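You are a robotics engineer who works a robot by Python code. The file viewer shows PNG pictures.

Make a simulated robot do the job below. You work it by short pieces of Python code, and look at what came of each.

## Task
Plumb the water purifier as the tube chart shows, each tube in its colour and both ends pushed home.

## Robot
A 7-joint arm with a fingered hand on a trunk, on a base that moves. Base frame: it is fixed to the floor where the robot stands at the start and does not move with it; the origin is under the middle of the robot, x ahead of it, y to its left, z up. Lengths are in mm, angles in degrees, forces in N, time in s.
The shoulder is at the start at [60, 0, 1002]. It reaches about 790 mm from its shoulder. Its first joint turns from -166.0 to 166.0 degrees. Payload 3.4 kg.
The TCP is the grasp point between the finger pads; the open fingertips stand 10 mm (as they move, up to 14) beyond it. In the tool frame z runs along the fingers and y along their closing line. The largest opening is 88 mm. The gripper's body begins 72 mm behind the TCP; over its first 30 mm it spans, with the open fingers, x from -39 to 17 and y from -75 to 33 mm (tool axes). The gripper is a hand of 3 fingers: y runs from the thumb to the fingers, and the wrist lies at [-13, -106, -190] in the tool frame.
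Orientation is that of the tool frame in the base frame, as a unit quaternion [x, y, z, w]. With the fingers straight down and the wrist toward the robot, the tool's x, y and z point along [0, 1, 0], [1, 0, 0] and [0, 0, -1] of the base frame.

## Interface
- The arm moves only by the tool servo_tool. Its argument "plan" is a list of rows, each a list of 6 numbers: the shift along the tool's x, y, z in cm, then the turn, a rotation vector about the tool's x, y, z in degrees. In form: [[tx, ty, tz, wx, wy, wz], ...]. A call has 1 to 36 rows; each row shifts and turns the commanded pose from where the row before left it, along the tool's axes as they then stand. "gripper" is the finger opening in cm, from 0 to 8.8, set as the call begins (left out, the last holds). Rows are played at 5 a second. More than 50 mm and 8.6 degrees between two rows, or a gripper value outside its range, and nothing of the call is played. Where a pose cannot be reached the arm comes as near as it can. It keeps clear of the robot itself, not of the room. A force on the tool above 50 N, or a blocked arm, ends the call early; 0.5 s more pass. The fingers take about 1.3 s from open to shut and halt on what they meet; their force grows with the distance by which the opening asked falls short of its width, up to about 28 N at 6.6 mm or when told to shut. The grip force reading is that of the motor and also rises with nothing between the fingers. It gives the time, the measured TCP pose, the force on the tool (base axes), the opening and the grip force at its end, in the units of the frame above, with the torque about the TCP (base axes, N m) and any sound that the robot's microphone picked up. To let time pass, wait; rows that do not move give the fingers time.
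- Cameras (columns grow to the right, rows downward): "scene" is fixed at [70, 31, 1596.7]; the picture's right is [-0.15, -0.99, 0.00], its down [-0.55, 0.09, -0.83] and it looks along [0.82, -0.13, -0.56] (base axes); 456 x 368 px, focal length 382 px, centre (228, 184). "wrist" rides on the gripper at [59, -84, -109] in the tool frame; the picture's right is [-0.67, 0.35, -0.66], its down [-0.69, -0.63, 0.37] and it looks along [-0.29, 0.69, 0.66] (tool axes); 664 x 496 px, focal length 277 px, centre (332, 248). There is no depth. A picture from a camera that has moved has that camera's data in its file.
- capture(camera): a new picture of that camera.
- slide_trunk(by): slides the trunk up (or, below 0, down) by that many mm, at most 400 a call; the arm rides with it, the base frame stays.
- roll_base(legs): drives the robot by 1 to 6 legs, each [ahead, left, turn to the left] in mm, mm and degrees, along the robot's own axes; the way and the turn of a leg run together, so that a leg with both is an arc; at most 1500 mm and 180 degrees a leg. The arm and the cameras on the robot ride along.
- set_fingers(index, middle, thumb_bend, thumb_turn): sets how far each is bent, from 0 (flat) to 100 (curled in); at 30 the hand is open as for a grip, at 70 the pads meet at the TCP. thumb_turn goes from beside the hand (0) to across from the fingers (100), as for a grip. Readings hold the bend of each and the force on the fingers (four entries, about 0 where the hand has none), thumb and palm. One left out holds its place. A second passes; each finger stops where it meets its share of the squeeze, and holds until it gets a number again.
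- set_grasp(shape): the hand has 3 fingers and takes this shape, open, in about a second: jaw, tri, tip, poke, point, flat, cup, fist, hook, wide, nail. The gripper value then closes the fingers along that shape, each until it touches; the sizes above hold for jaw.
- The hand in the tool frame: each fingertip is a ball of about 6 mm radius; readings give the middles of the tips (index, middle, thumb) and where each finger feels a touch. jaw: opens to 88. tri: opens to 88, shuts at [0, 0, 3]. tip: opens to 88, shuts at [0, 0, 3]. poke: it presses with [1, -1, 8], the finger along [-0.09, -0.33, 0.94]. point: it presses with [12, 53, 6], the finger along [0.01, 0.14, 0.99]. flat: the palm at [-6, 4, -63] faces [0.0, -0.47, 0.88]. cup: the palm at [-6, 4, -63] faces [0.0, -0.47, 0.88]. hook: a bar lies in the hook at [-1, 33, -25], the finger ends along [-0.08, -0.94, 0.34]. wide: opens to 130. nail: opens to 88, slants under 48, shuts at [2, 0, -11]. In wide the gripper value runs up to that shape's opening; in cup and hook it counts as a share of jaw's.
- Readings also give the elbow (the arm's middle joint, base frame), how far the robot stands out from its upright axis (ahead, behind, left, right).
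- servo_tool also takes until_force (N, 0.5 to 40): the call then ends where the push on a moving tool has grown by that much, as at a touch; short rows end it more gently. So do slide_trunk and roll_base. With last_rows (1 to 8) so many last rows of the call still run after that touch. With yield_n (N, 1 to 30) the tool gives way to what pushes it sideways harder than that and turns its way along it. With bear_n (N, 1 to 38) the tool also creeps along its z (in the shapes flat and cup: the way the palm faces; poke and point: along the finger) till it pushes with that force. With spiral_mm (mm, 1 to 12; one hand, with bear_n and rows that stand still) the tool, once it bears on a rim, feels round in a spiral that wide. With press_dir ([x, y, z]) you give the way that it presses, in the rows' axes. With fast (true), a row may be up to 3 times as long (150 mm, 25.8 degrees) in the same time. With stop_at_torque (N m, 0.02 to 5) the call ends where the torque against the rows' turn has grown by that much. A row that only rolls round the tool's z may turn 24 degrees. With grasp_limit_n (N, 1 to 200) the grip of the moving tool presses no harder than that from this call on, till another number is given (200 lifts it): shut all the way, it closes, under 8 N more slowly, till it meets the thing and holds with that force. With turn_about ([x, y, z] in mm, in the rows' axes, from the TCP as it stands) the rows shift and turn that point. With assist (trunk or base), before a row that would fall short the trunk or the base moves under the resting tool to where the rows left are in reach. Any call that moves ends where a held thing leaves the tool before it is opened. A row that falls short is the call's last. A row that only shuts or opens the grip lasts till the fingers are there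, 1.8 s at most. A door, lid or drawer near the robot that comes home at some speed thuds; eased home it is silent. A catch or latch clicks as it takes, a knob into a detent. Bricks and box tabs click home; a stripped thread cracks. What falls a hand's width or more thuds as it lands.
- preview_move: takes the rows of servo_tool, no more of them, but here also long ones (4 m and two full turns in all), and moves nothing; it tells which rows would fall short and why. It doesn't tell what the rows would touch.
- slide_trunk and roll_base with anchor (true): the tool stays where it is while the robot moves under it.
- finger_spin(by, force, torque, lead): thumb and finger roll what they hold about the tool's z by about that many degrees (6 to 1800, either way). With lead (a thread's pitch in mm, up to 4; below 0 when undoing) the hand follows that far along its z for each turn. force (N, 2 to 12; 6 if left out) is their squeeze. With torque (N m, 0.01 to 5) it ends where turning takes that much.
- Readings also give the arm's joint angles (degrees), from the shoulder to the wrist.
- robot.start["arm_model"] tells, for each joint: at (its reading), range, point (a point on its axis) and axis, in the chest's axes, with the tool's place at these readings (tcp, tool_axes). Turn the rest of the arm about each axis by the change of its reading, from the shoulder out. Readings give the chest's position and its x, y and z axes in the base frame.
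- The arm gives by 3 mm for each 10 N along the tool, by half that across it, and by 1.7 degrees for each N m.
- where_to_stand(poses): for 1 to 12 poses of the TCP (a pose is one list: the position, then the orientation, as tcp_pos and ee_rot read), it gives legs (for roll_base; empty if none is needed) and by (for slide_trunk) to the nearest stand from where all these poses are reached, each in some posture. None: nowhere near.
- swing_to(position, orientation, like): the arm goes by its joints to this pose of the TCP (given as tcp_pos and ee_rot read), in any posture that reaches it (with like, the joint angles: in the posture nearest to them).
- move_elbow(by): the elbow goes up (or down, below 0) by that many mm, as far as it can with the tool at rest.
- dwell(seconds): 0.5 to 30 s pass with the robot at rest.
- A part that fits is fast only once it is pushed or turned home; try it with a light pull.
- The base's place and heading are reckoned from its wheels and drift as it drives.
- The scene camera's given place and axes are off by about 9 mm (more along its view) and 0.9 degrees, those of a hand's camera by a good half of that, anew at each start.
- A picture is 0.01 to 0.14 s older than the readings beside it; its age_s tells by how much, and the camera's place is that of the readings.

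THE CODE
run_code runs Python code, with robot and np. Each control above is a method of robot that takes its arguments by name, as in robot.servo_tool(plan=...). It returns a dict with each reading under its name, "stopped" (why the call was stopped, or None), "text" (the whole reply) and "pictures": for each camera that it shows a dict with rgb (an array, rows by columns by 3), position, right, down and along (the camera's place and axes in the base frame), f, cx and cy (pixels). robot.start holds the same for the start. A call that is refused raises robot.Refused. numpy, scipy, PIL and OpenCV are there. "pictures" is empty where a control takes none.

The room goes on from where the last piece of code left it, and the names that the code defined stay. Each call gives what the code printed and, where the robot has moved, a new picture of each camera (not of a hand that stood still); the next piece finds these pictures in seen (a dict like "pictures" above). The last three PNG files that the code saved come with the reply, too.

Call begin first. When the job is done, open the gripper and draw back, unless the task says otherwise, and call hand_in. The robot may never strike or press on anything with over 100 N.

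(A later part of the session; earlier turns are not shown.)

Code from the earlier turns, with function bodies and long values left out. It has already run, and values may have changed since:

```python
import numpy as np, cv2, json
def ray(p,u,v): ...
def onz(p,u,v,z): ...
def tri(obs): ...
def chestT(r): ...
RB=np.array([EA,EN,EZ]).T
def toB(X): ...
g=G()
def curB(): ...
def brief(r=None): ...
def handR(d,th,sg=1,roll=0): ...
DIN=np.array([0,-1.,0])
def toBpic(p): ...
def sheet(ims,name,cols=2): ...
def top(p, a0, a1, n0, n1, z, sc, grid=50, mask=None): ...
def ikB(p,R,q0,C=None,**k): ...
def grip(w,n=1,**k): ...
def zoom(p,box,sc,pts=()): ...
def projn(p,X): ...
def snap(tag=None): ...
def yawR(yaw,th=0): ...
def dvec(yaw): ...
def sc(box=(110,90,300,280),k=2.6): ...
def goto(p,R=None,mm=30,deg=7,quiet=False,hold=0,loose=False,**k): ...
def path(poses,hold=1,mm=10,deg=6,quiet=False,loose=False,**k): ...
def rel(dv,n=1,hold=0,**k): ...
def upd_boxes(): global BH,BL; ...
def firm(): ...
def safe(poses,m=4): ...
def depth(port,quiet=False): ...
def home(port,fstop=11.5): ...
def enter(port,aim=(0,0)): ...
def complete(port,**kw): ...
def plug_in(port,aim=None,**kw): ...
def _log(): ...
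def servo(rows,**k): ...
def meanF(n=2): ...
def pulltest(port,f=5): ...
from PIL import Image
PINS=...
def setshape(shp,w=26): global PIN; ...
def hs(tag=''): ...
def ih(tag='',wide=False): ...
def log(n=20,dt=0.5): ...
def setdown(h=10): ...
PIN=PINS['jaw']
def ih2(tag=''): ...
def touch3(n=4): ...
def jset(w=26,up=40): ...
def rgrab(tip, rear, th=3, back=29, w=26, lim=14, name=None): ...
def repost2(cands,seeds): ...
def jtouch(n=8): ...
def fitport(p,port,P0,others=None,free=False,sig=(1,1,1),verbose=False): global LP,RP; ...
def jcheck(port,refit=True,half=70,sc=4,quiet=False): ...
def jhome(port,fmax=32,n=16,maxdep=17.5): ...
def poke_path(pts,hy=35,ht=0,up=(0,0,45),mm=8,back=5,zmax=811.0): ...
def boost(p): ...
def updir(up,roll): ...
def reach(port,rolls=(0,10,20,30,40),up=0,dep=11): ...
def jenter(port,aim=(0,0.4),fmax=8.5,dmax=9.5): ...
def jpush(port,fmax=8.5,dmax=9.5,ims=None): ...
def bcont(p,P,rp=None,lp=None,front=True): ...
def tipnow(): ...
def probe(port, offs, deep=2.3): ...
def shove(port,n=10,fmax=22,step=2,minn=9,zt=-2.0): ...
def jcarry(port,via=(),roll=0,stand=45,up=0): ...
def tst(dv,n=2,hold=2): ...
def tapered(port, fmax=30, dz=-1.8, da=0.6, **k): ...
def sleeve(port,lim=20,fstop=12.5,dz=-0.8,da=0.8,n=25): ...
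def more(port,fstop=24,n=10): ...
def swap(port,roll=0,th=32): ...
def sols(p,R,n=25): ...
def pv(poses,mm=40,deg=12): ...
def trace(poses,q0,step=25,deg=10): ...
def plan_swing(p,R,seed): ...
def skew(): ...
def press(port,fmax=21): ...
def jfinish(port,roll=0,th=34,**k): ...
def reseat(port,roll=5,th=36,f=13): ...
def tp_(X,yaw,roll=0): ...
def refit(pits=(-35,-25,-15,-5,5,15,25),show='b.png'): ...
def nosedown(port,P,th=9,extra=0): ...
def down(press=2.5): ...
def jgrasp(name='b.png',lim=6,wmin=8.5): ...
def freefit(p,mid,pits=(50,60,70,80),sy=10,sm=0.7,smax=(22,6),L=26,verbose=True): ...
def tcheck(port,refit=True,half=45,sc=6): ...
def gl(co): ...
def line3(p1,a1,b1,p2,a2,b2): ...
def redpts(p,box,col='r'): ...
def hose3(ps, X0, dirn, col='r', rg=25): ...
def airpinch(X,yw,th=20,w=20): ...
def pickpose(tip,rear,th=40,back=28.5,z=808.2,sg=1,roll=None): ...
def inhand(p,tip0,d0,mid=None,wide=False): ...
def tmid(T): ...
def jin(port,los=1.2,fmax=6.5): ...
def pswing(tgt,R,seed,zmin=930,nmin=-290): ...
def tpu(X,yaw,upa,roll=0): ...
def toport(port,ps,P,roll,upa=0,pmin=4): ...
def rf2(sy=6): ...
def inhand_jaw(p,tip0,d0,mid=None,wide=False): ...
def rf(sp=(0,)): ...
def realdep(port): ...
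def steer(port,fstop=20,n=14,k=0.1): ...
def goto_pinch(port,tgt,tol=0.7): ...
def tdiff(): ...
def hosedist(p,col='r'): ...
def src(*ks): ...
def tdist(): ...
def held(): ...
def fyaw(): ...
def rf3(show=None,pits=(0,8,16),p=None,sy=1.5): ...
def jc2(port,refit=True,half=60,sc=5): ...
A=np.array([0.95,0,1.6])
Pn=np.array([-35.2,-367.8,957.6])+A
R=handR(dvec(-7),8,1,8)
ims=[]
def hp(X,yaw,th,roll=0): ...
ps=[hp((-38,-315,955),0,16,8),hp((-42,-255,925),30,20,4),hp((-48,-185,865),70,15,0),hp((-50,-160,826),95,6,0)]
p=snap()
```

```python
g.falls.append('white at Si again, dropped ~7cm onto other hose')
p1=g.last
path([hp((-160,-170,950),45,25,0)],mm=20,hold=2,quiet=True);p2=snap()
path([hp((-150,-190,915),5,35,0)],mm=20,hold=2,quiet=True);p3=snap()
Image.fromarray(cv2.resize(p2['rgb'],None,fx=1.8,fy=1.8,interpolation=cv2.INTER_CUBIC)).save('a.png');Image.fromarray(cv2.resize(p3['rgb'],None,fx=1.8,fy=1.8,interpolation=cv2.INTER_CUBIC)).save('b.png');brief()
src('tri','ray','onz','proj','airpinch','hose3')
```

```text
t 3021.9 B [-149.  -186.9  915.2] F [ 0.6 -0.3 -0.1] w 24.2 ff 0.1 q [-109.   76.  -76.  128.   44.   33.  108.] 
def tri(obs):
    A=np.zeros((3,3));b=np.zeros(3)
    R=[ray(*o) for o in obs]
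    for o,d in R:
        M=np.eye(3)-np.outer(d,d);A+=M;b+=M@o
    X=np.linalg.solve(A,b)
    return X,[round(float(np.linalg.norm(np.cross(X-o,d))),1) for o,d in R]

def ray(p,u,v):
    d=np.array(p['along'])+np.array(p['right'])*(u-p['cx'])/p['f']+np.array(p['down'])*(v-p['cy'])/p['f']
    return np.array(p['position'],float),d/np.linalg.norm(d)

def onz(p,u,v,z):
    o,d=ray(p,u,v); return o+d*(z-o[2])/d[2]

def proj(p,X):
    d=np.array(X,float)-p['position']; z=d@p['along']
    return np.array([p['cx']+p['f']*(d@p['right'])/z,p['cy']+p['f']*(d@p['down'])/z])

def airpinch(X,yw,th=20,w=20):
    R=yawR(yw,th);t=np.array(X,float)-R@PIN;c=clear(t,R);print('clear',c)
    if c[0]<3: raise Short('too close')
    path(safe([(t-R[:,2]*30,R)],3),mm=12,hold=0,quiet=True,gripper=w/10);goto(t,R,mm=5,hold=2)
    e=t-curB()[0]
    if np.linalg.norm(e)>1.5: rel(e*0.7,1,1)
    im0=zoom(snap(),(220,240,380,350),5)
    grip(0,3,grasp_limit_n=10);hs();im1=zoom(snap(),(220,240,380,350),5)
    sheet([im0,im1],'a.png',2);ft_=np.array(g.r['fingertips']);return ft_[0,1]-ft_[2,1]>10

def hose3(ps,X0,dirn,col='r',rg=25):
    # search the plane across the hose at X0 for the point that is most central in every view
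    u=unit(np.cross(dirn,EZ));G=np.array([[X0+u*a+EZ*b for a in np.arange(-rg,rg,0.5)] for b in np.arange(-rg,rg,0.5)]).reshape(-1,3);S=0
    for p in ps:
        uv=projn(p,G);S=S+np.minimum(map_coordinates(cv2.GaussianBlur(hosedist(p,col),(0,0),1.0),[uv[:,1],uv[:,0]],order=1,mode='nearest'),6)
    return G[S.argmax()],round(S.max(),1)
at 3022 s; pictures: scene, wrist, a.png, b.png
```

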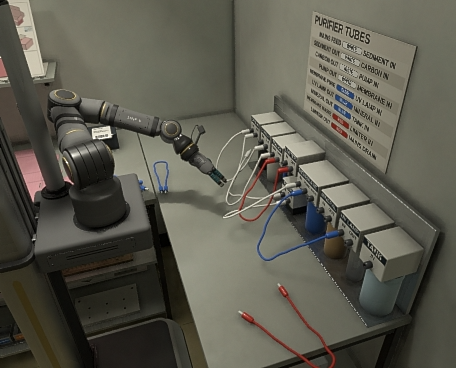

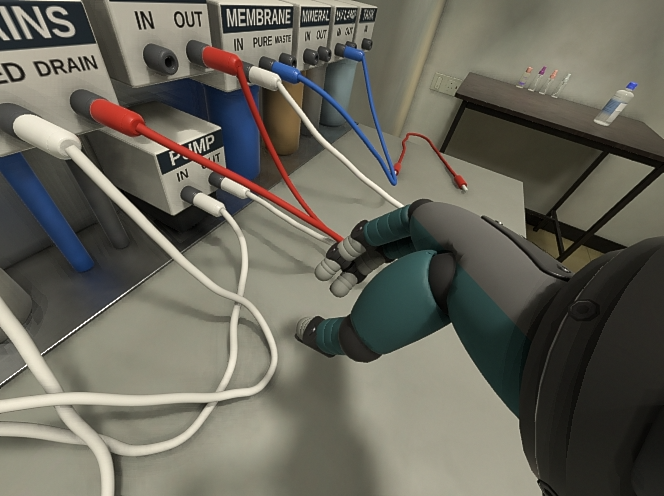

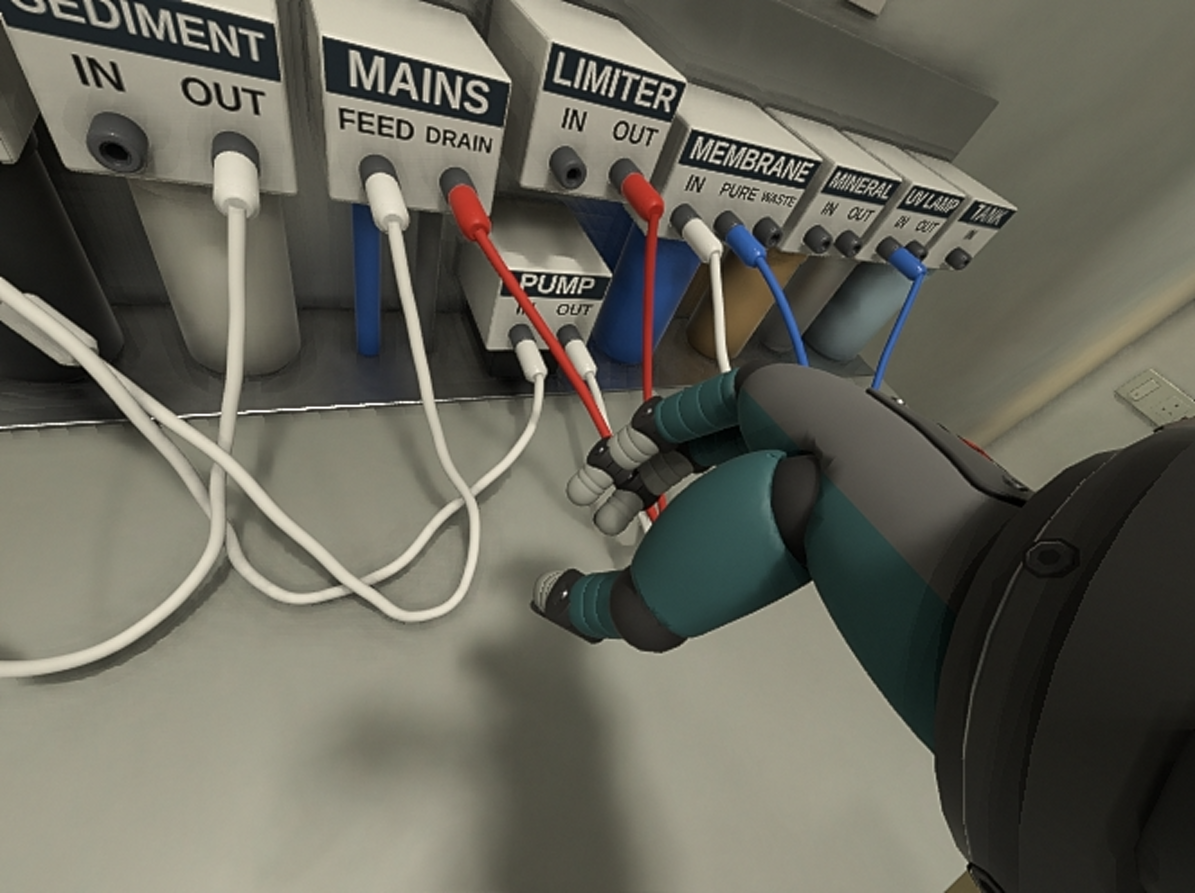

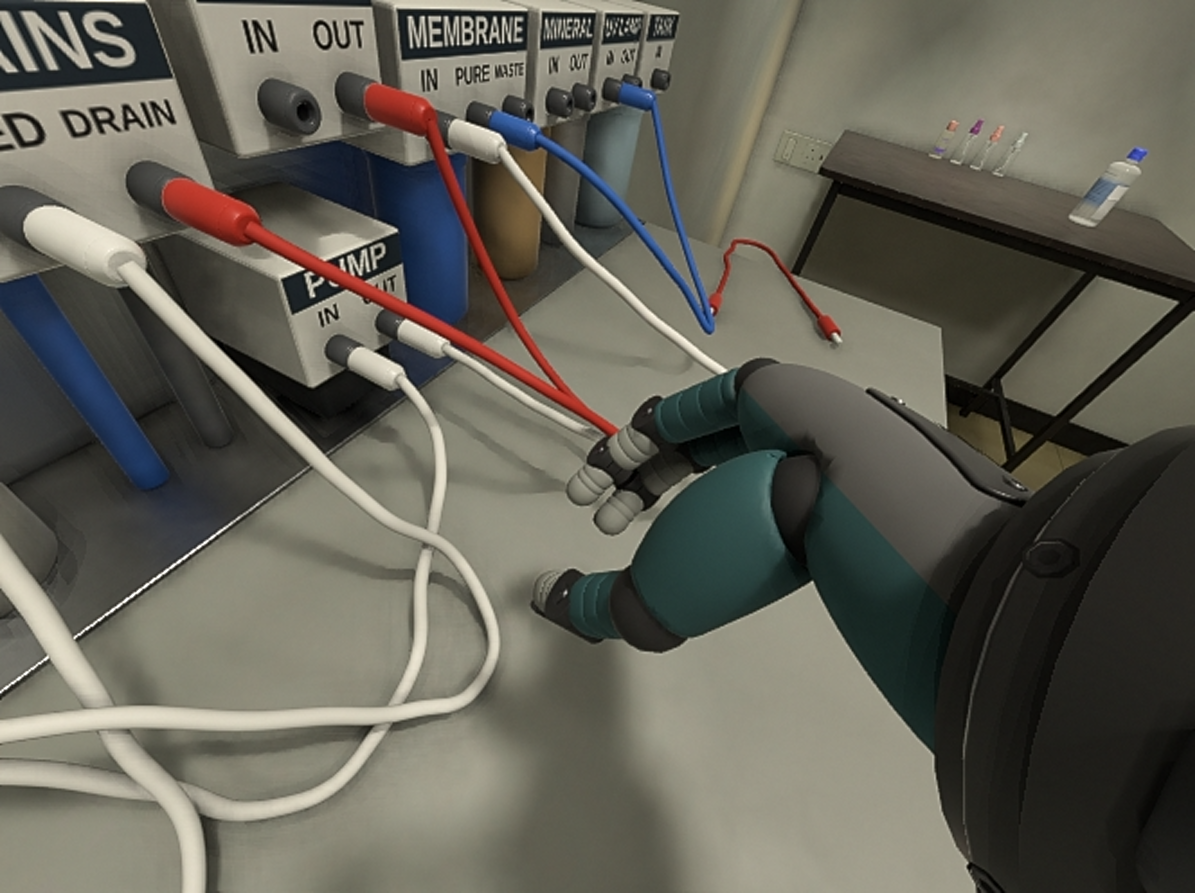

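```python
def pdist(uv,poly):
    best=np.full(len(uv),1e9)
    for a,b in zip(poly[:-1],poly[1:]):
        t=np.clip(((uv-a)@(b-a))/((b-a)@(b-a)),0,1);best=np.minimum(best,np.linalg.norm(uv-a-t[:,None]*(b-a),axis=1))
    return best
def curve3(pa,la,others,k=1.8):
    f=lambda l:(np.array(l,float)+0.5)/k-0.5
    out=[]
    for u in f(la):
        o,d=ray(pa,*u);s=np.arange(60,450,0.5);X=o+s[:,None]*d;E=sum(np.minimum(pdist(projn(p,X),f(l)),30)**2 for p,l in others);E=E+1e3*(X[:,2]<802);i=E.argmin();out.append(X[i]);print(X[i].round(1),round(float(np.sqrt(E[i])),1))
    return np.array(out)
l2=[(130,385),(170,420),(222,458),(270,510),(310,545),(350,580),(385,608),(415,617),(450,605),(472,560),(470,505),(445,460),(425,390)]
l3=[(0,730),(110,717),(200,718),(300,718),(390,713),(440,708),(475,690),(493,650),(480,595),(445,545),(390,520),(300,440),(130,270)]
l1=[(325,408),(385,452),(435,490),(480,545),(530,600)]
X=curve3(p2,l2,[(p3,l3)]);print();X=curve3(p2,l2[:6],[(p1,l1)])
print(tri([(p1,255/1.8,349/1.8),(robot_scene:=toBpic(robot.capture(camera='scene')['pictures']['scene']),190+362/6,110+240/6)]))
```

```text
[ -71.4 -176.7 1023.5] 0.5
[ -74.2 -175.6 1017.3] 1.3
[ -46.3 -315.8  831.4] 0.0
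[ -67.9 -268.4  848. ] 0.0
[ -81.2 -267.6  809.1] 0.0
[ -95.8 -189.5  922.2] 0.0
[-110.  -209.6  841.6] 0.0
[-125.1 -211.6  814.3] 0.1
[-145.6 -217.3  802.9] 0.1
[-161.7 -236.9  812.2] 0.1
[-162.9 -259.4  836.9] 0.0
[-150.5 -277.   859.1] 0.1
[-141.4 -296.2  894.7] 0.0

[ -18.3 -334.3  869. ] 0.0
[ -35.2 -306.4  873.8] 0.0
[ -52.9 -287.2  867.4] 0.0
[ -68.4 -265.4  852.6] 0.0
[ -82.3 -252.7  835.7] 0.0
[ -97.7 -238.   818.5] 0.0
(array([  20.6, -372.1,  895.7]), [3.8, 3.8])
at 3022 s; pictures: none, as the robot has not moved
```

```python
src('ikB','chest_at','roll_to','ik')
Pn=np.array([-35,-367.6,958.8])
C=chestT(g.r);q_,e_,pts=ikB(*curB(),g.r['joint angles']);print('shoulder',pts[1],pts[0], 'chest',toB(C[:3,3]))
for sg in (1,-1):
 for th in (3,8,14,20):
  for roll in (-12,-5,0):
    R=handR(DIN,th,sg,roll);e=Pn+[0,-7+28,0]-R@PINS['nail'];q,er,pts=ikB(e,R,[-45,75,-55,35,20,90,115] if sg>0 else [-60,60,-50,80,20,50,-60]);w=e+R@[-13,-106,-190]
    print(sg,th,roll,'err',round(er,1),q.round(0),'wrist dist',np.linalg.norm(w-pts[1]).round(0))
```

```text
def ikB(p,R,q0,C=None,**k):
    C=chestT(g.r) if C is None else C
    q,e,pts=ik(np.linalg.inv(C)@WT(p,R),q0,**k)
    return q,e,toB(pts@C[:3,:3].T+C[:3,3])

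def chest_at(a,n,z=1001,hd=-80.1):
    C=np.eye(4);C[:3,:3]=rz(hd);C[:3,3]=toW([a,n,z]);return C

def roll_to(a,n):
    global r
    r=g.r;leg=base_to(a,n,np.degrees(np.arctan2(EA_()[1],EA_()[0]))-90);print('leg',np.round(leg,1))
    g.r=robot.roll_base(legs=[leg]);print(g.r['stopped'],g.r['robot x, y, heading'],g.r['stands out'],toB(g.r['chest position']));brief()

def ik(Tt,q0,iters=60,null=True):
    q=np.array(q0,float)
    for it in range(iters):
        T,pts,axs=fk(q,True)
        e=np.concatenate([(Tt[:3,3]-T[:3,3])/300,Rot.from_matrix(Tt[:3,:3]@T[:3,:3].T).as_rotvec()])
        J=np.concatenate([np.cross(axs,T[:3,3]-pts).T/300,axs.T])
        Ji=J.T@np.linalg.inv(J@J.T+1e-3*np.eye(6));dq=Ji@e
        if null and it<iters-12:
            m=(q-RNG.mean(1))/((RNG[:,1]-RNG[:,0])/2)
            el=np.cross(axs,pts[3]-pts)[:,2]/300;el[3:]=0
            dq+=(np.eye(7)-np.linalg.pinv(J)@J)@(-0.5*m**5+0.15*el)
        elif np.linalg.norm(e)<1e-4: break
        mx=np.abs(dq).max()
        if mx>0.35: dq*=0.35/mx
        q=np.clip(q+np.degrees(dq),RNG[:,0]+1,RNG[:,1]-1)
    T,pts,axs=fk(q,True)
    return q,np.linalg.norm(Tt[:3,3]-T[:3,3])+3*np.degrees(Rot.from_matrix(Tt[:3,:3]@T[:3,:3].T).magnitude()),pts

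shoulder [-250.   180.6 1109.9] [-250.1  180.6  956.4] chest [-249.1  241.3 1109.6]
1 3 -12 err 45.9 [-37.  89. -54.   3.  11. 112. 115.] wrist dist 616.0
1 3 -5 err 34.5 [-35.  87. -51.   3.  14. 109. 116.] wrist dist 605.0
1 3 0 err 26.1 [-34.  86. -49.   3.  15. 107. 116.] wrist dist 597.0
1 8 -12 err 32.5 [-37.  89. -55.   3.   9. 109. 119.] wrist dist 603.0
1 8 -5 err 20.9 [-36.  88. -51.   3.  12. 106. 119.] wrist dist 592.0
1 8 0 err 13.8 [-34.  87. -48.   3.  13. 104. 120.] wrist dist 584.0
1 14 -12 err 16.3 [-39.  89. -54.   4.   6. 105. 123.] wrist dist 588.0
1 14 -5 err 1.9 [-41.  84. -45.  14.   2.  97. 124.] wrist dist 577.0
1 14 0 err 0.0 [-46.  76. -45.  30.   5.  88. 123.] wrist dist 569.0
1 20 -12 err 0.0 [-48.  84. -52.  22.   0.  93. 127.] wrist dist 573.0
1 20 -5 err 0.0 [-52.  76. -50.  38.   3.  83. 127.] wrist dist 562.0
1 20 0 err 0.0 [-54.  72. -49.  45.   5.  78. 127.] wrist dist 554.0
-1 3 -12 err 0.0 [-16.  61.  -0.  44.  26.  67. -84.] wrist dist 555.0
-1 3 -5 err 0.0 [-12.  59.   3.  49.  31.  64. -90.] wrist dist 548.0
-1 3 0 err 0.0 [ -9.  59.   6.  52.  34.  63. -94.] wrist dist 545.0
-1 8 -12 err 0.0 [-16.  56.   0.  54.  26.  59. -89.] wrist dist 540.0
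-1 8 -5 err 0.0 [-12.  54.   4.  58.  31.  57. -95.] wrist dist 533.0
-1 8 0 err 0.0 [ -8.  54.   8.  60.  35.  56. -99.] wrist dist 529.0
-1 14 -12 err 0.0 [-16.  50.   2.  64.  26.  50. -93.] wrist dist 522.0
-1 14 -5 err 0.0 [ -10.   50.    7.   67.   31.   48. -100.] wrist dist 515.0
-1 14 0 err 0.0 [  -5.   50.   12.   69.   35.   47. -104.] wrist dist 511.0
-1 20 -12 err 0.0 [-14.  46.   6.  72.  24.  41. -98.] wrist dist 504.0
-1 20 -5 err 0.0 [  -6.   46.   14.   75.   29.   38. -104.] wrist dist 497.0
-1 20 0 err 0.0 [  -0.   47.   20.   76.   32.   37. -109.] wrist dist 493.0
at 3022 s; pictures: none, as the robot has not moved
```

```python
s=robot.capture(camera='scene')['pictures']['scene'];S=toBpic(s)
im=s['rgb'][180:368,0:260];im=np.clip(255*(im/255.)**0.55,0,255).astype(np.uint8);Image.fromarray(cv2.resize(im,None,fx=4.5,fy=4.5,interpolation=cv2.INTER_CUBIC)).save('a.png')
print(S['position'],S['along']);print(robot.start['text'][:1500] if 'text' in robot.start else robot.start.keys())
```

```text
[-1146.1   110.2  1596.7] [ 0.8 -0.3 -0.6]
time: 0.0
tcp_pos: [403.2, 119.0, 1056.8]
ee_rot: [0.707, 0.707, 0.0, 0.0]
force: [0.2, -0.3, 0.1]
wrist_torque: [0.02, 0.03, 0.01]
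gripper_width: 87.2
finger_force: 0.0
shape: jaw
bend: [30.0, 30.0, 30.0, 97.0]
finger forces: [0.0, 0.0, 0.1, 0.0, 0.1, 0.0]
fingertips: [[5.6, 49.0, 2.4], [-8.7, 49.3, 2.8], [-0.1, -50.3, 1.6]]
joint angles: [0.1, -20.2, 18.9, 117.4, -7.3, 46.9, 23.2]
elbow: [0.8, 11.8, 1258.5]
trunk travel left (down, up): [-475.0, 115.0]
robot x, y, heading: [-1.4, -2.0, -0.1]
stands out: [467.0, 245.0, 241.0, 237.0]
chest position: [0.8, 0.7, 1000.9]
chest axes: [[1.0, 0.0, 0.0007], [0.0, 1.0, -0.0007], [-0.0007, 0.0007, 1.0]]
at 3022 s; pictures: a.png
```

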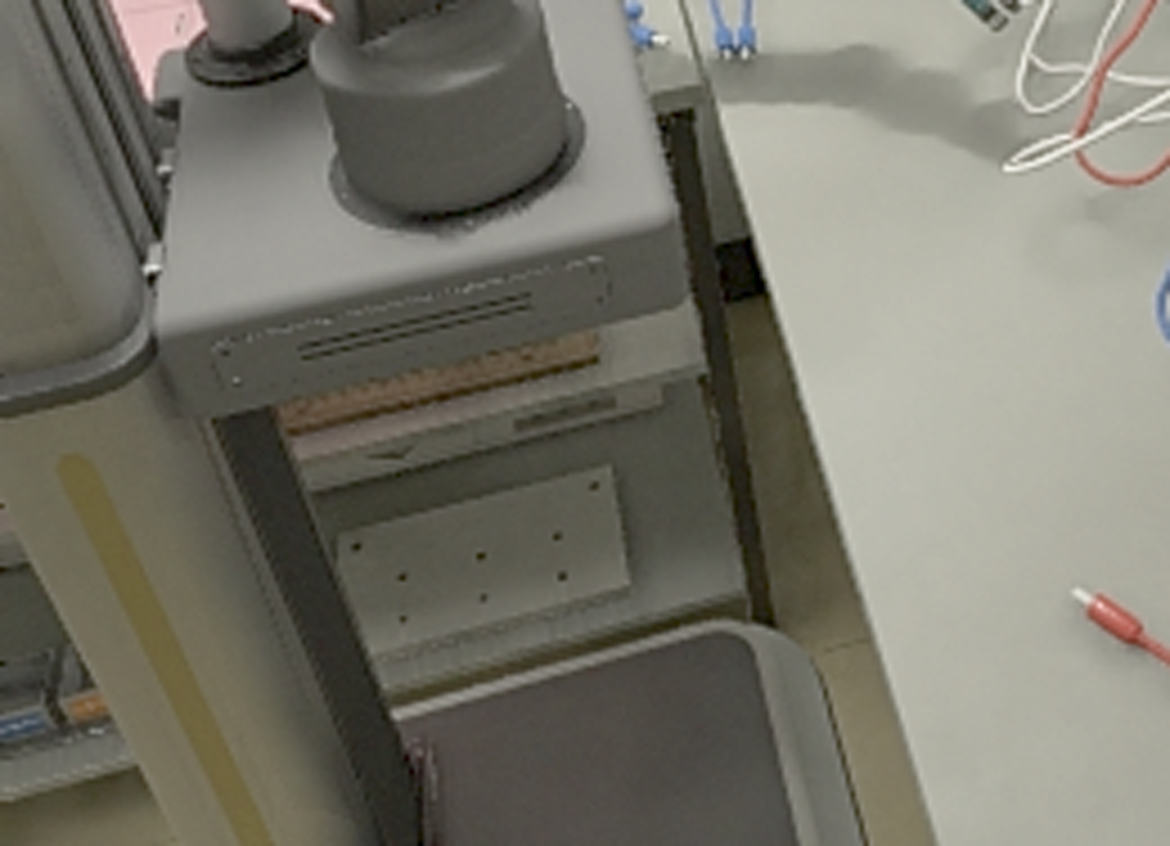

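```python
f=lambda u,v:(u/4.5,180+v/4.5)
T=onz(S,*f(672,205),956);print('chest front right top',T, 'rear right',onz(S,*f(158,325),956))
o,d=ray(S,*f(690,300));print('bottom',o+d*(T[0]-o[0])/d[0])
for z in (150,200,250,300,350): print(z,'base front-left',onz(S,*f(790,640),z),'front',onz(S,*f(865,846),z),'left',onz(S,*f(560,665),z),'edge line',onz(S,*f(860,600),z))
print('leg foot',onz(S,*f(765,620),100),onz(S,*f(765,620),0),'leg top',onz(S,*f(678,115),770),'left bench corner',onz(S,*f(700,85),800))
print('shelf edge',[onz(S,*f(745,597),z).round(0) for z in (150,200,250,300)])
print(np.degrees(np.arctan2(RB[1,1],RB[0,1]))-180,g.r['robot x, y, heading']);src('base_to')
```

```text
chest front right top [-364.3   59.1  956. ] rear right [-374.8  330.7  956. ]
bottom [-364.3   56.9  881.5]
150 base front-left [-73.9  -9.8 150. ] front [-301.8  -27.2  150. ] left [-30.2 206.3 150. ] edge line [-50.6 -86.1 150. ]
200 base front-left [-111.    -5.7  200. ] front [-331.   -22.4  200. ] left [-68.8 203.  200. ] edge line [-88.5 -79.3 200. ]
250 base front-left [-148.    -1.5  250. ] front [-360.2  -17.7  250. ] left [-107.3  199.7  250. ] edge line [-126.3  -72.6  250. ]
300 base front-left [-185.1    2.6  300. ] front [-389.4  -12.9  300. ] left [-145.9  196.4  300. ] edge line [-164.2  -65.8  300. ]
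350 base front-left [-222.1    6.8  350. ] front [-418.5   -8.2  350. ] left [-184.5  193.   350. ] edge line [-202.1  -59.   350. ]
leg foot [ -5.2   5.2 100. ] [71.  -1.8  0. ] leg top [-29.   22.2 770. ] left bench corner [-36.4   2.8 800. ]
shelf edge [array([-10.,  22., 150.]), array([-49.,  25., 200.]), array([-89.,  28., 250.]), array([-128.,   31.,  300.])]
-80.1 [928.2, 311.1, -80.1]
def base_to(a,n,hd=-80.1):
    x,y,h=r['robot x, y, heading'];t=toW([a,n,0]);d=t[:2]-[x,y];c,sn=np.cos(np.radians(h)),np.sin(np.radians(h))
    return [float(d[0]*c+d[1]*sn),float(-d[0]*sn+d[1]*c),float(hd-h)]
at 3022 s; pictures: none, as the robot has not moved
```

```python
setshape('tip',20)
X=np.array([-72,-263,846.]);R=yawR(40,35)
path(safe([(X-R@PIN-R[:,2]*75,R)]),mm=20,quiet=True)
print(airpinch(X,40,35,20));brief()
```

```text
clear (66.1, 6, 'table')
t 3029.6 B [ -74.6 -261.4  845. ] F [-0.3  0.2  0.1] w 19.1 ff 0.1 q [-78.  59. -47. 118.  38. -10.  80.] 
 t 3032.1 w 0.2 ff 9.7 [0.1, 0.0, 0.0, 0.1, 0.1] touch None tips [1.1, 4.8, 4.2] [-0.9, -5.3, 4.3] 
True
t 3032.1 B [ -75.5 -261.5  848.6] F [ 0.4 -0.5  0.3] w 0.2 ff 9.7 q [-78.  58. -48. 118.  38.  -9.  79.]
at 3032 s; pictures: scene, wrist, a.png
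```

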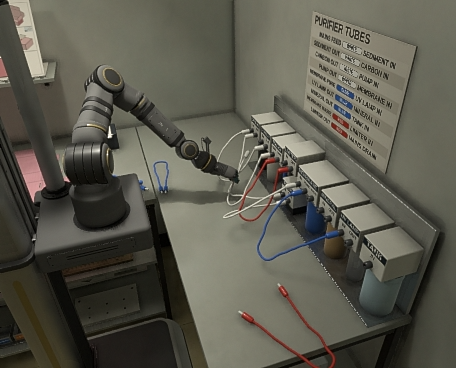

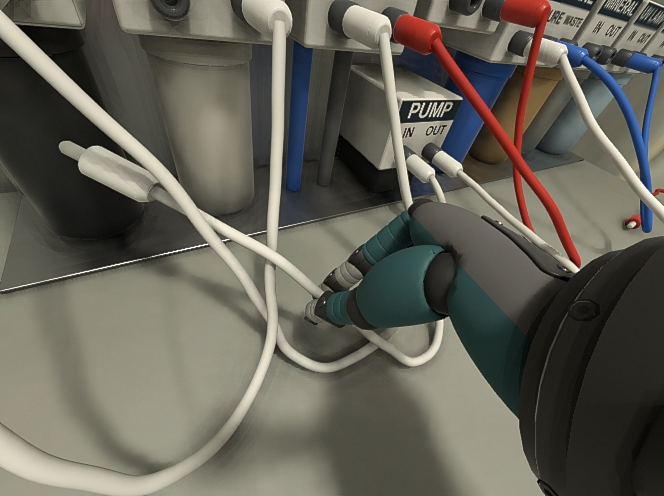

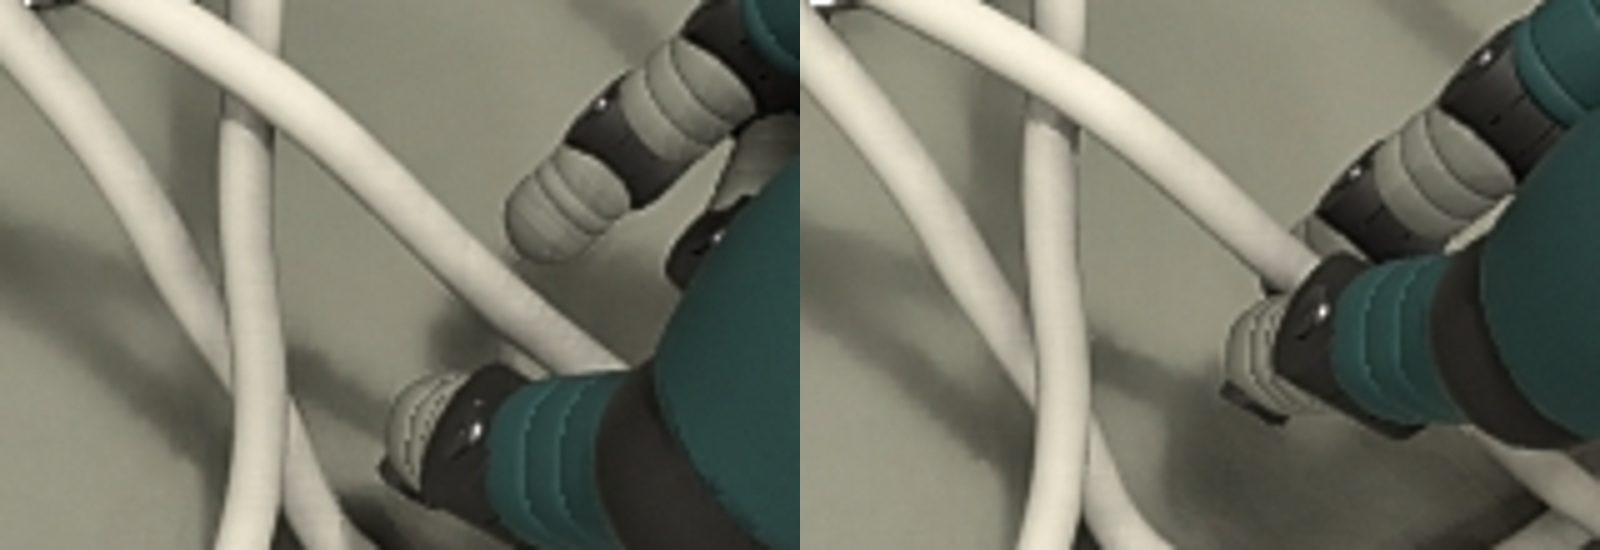

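```python
grip(18,2,grasp_limit_n=200);R=curB()[1];rel(-R[:,2]*8,2,1);im0=zoom(snap(),(220,240,380,350),5)
grip(0,3,grasp_limit_n=10);hs();im1=zoom(snap(),(220,240,380,350),5);sheet([im0,im1],'a.png',2);print(tdist())
```

```text
t 3035.7 w 0.0 ff 10.1 [0.0, 0.0, 0.0, 0.0, 0.1] touch None tips [0.8, 5.6, 3.0] [0.5, -8.5, 4.1] 
14.1
at 3036 s; pictures: scene, wrist, a.png
```

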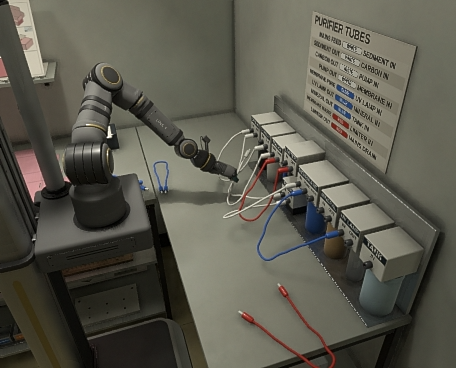

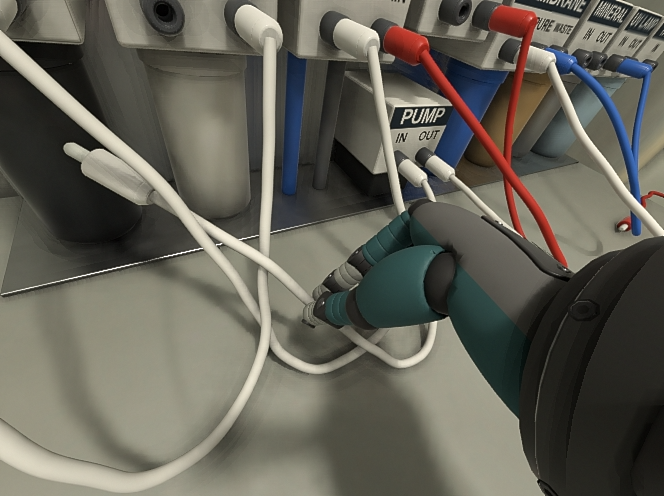

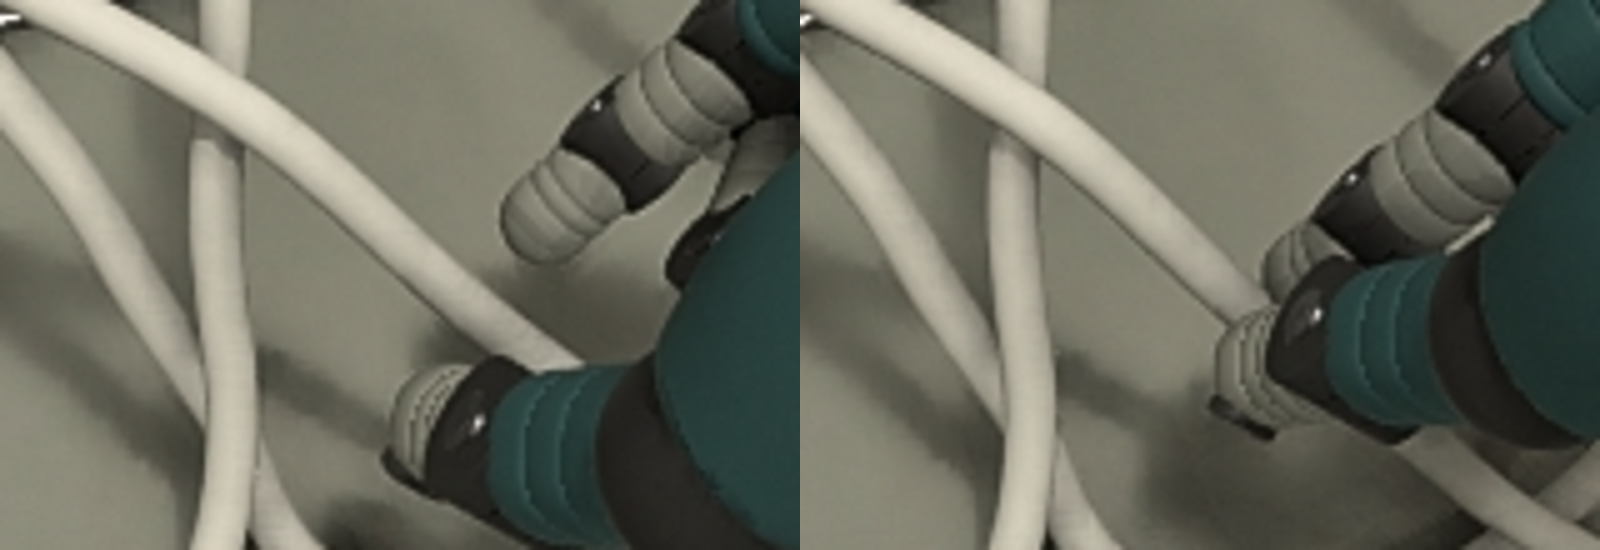

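```python
ps=[hp((-92,-238,858),42,30,0),hp((-118,-200,868),48,22,0),hp((-135,-165,870),62,15,0)]
path(safe(ps),mm=8,deg=4,hold=1,quiet=True);brief();print(tdist())
p=snap();Image.fromarray(cv2.resize(p['rgb'],None,fx=1.5,fy=1.5,interpolation=cv2.INTER_CUBIC)).save('a.png')
```

```text
t 3039.2 B [-136.9 -164.8  871.1] F [-0.  -0.8  0.2] w 0.0 ff 10.3 q [-79.  34. -52. 142.  10. -14.  62.] 
14.1
at 3039 s; pictures: scene, wrist, a.png
```

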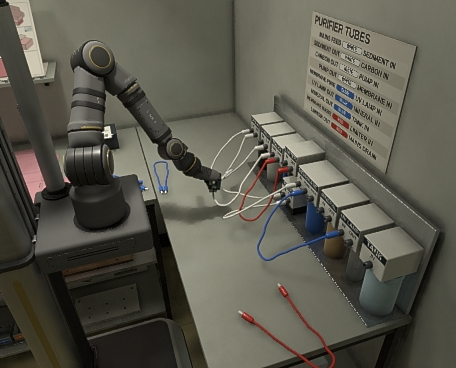

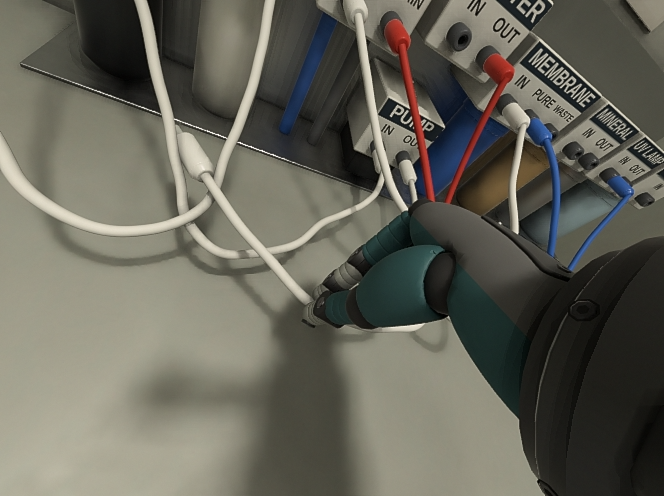

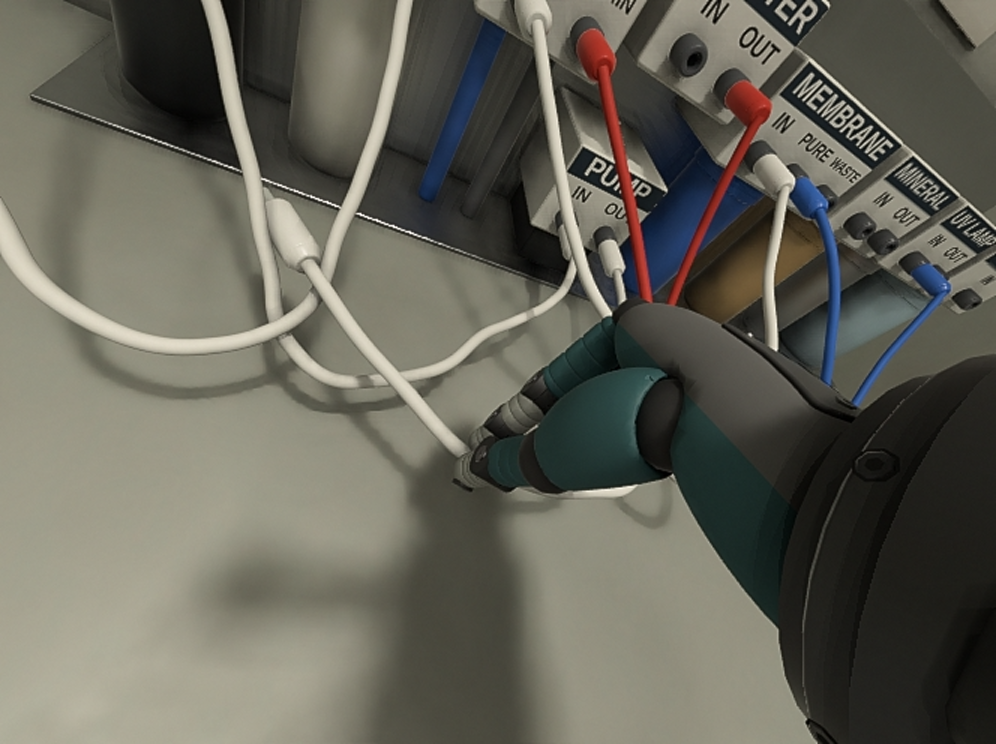

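```python
ps=[hp((-138,-140,872),85,12,0),hp((-135,-125,868),115,8,0),hp((-128,-130,835),120,0,0)]
path(safe(ps),mm=6,deg=4,hold=1,quiet=True);brief();print(tdist())
p=snap();Image.fromarray(top(p,-170,70,-280,-60,807.7,3.5,20)).save('a.png')
```

```text
t 3040.7 B [-138.6 -149.7  876.3] F [-0.7 -0.5  0.9] w 0.0 ff 9.8 q [-69.  26. -48. 147.  -8. -21.  55.] 
Traceback (most recent call last):
  File "code374", line 2, in <module>
    path(safe(ps),mm=6,deg=4,hold=1,quiet=True);brief();print(tdist())
    ~~~~^^^^^^^^^^^^^^^^^^^^^^^^^^^^^^^^^^^^^^^
  File "code78", line 19, in path
    _play(rows+[[0]*6]*hold,k);_verify(p0,R0,k,quiet,loose)
                               ~~~~~~~^^^^^^^^^^^^^^^^^^^^^
  File "code78", line 7, in _verify
    raise Short('fell short by %s, %.1f deg: %s'%(p1-p,er,g.r['text'][-250:]))
Short: fell short by [-11.  -19.1  38.3], 43.6 deg: ravel left (down, up): [-580.0, 10.0]
robot x, y, heading: [928.2, 311.1, -80.1]
stands out: [422.0, 275.0, 278.0, 268.0]
chest position: [929.8, 313.1, 1107.4]
chest axes: [[0.1694, -0.9856, 0.0004], [0.9856, 0.1694, -0.0009], [0.0008, 0.0006, 1.0]]
at 3041 s; pictures: scene, wrist
```

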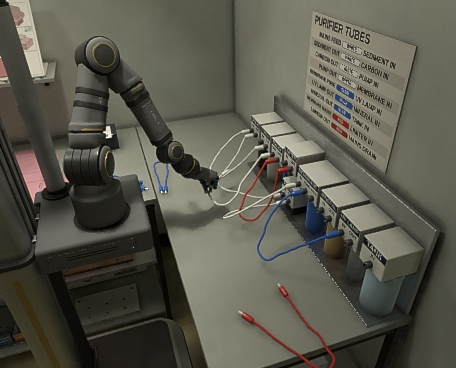

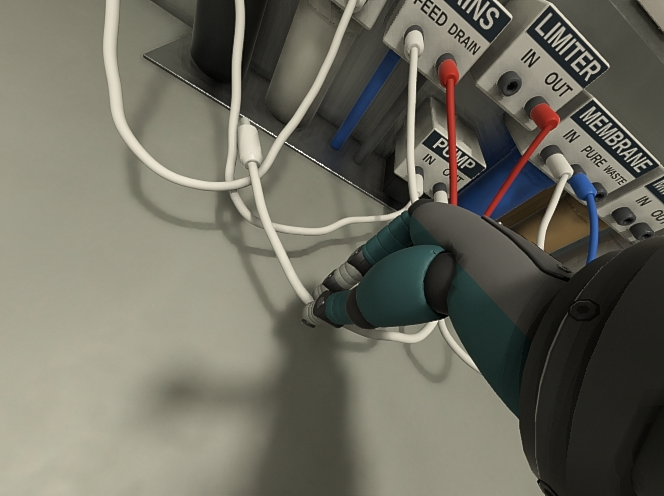

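```python
def wd(ps):
    S_=ikB(*curB(),g.r['joint angles'],iters=1)[2][1]
    return [round(float(np.linalg.norm(p_+R_@[-13,-106,-190]-S_))) for p_,R_ in ps]
ps=[hp((-150,-148,880),78,18,22),hp((-172,-130,880),85,18,32),hp((-172,-120,862),105,10,32)]
print(wd([curB()]+ps));pv(ps)
```

```text
[234, 286, 310, 325]
every row is in reach
fingertips at the last pose, as now bent (base frame): [[1073.0, -31.0, 857.0], [1065.0, -58.0, 904.0], [1067.0, -21.0, 864.0]]
at 3041 s; pictures: scene, wrist
```

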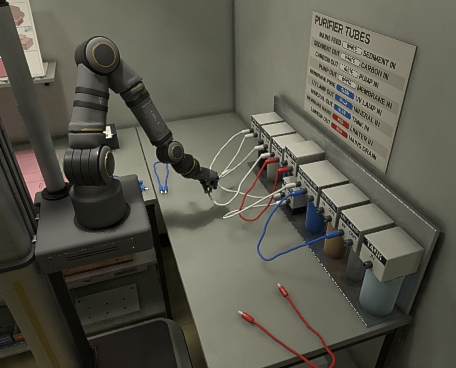

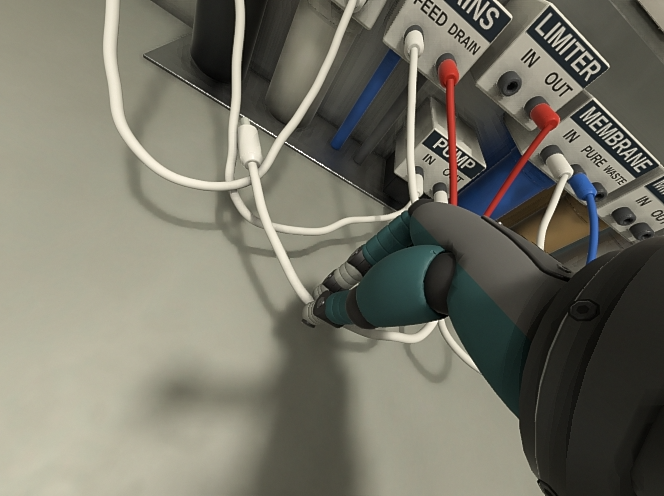

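```python
ps=[hp((-150,-148,882),78,20,14),hp((-170,-130,882),88,20,20),hp((-170,-118,868),108,12,20)]
print(wd(ps));path(safe(ps),mm=6,deg=4,hold=2,quiet=True);brief();print(tdist())
p=snap();Image.fromarray(top(p,-190,50,-280,-60,807.7,3.5,20)).save('a.png')
```

```text
[258, 269, 283]
t 3045.0 B [-169.5 -119.2  869.9] F [-0.3 -0.6  0.9] w 0.0 ff 10.0 q [ -14.   19.  -10.  135. -124.  -20.  120.] 
11.9
at 3046 s; pictures: scene, wrist, a.png
```

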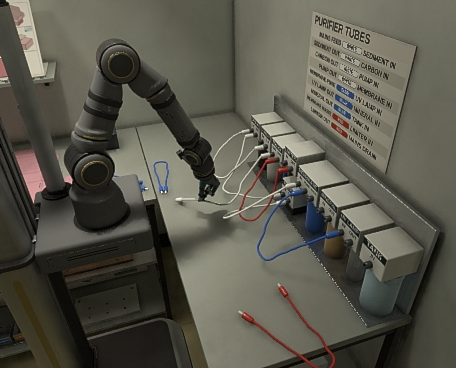

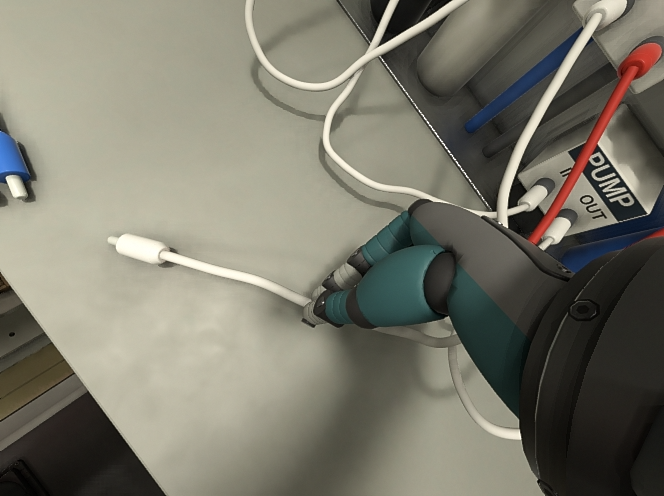

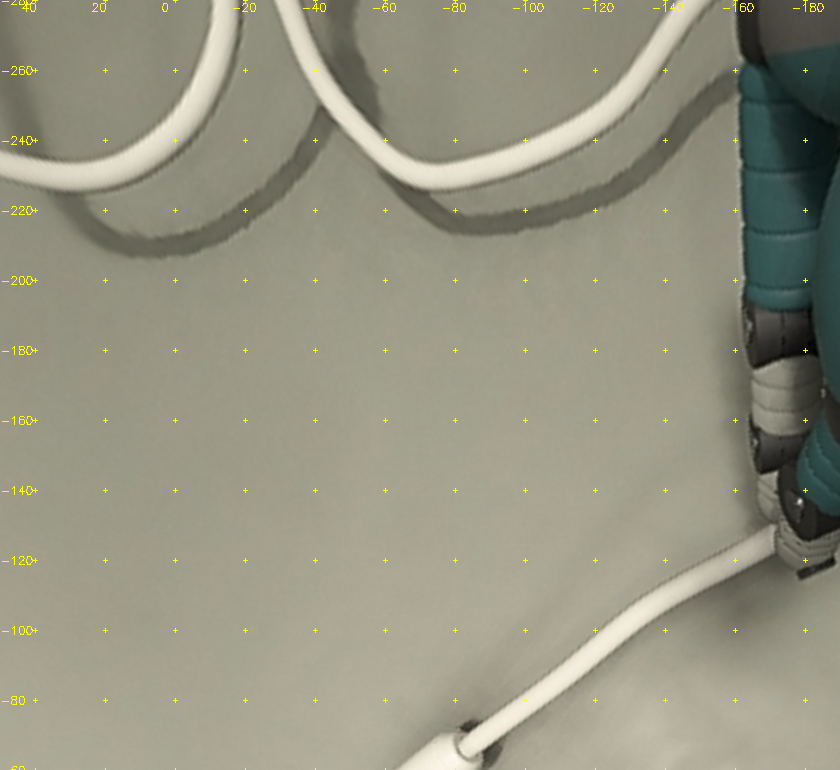

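```python
ps=[hp((-158,-150,835),112,5,14),hp((-152,-172,816),112,3,10)]
print(wd(ps));path(safe(ps),mm=8,deg=4,hold=1,quiet=True);brief();print(tdist())
p=snap();im0=top(p,-190,50,-280,-40,807.7,3,20)
grip(22,2,grasp_limit_n=200);rel([0,0,50],2,4)
p=snap();sheet([im0,top(p,-190,50,-280,-40,807.7,3,20)],'a.png',2)
```

```text
[299, 311]
t 3049.7 B [-150.2 -171.8  818.8] F [ 0.3 -0.2  0. ] w 0.0 ff 9.6 q [  34.   44.   44.  129. -119.   17.   91.] 
1.9
at 3054 s; pictures: scene, wrist, a.png
```

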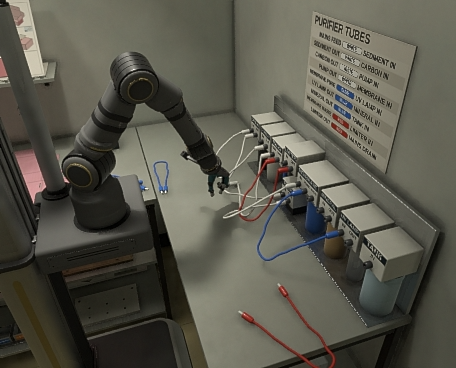

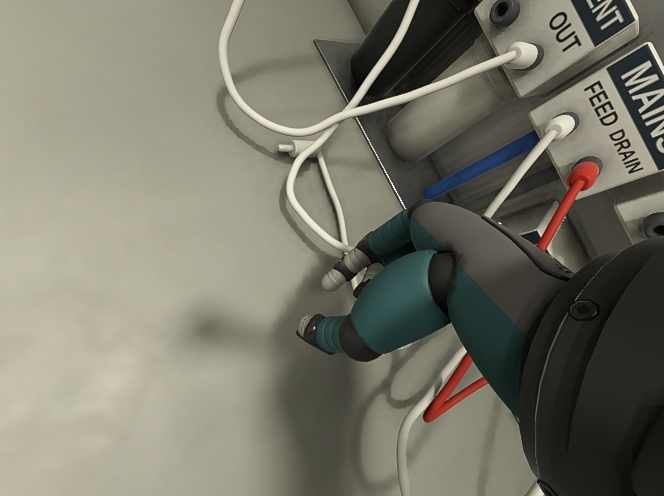

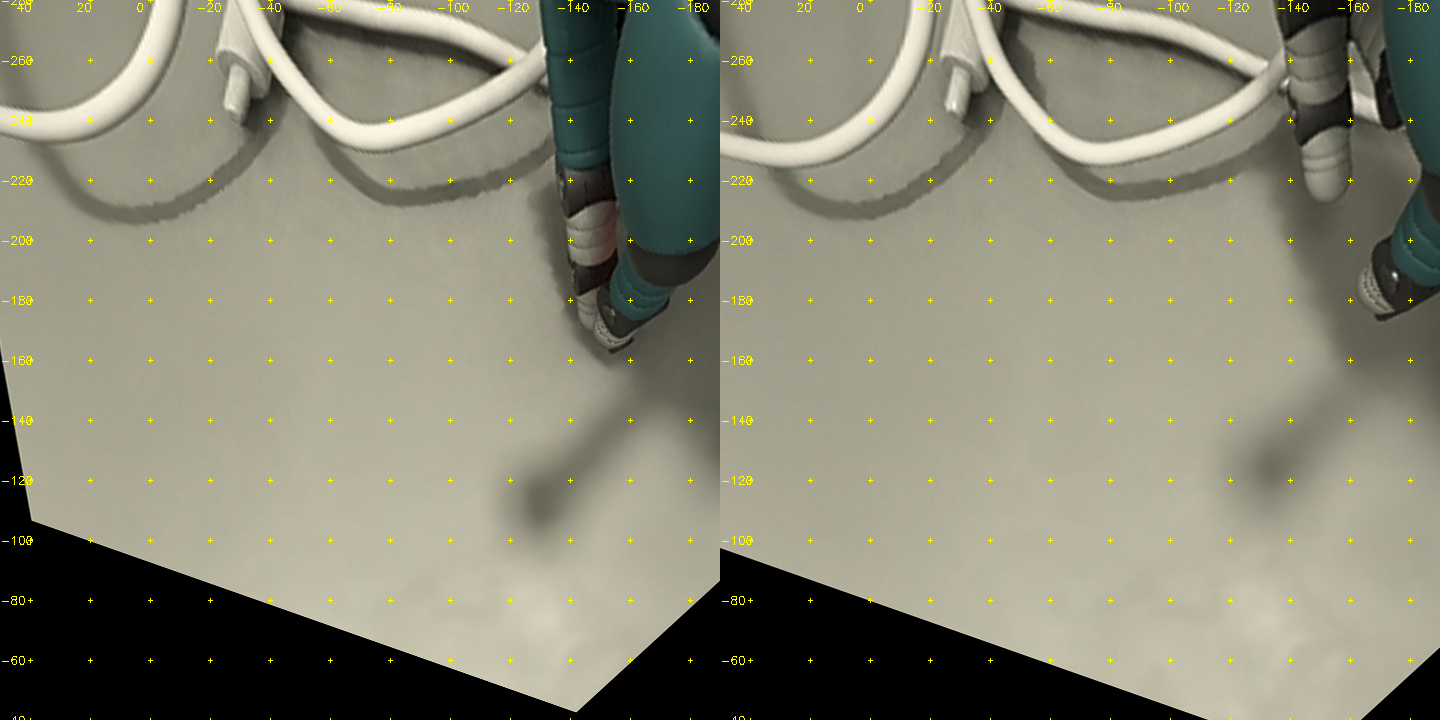

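```python
ps=[hp((-120,-190,900),70,15,5),hp((-75,-215,900),30,20,0)]
print(wd(ps));path(safe(ps),mm=15,hold=2,quiet=True);brief();p1=snap()
Image.fromarray(top(p1,-190,50,-330,-130,807.7,4,20)).save('a.png')
```

```text
[284, 358]
t 3057.2 B [ -75.1 -213.8  904.3] F [-0.6  0.7 -0.8] w 20.2 ff 0.0 q [  5.  42.  51. 118. -90.  69. 167.]
at 3057 s; pictures: scene, wrist, a.png
```

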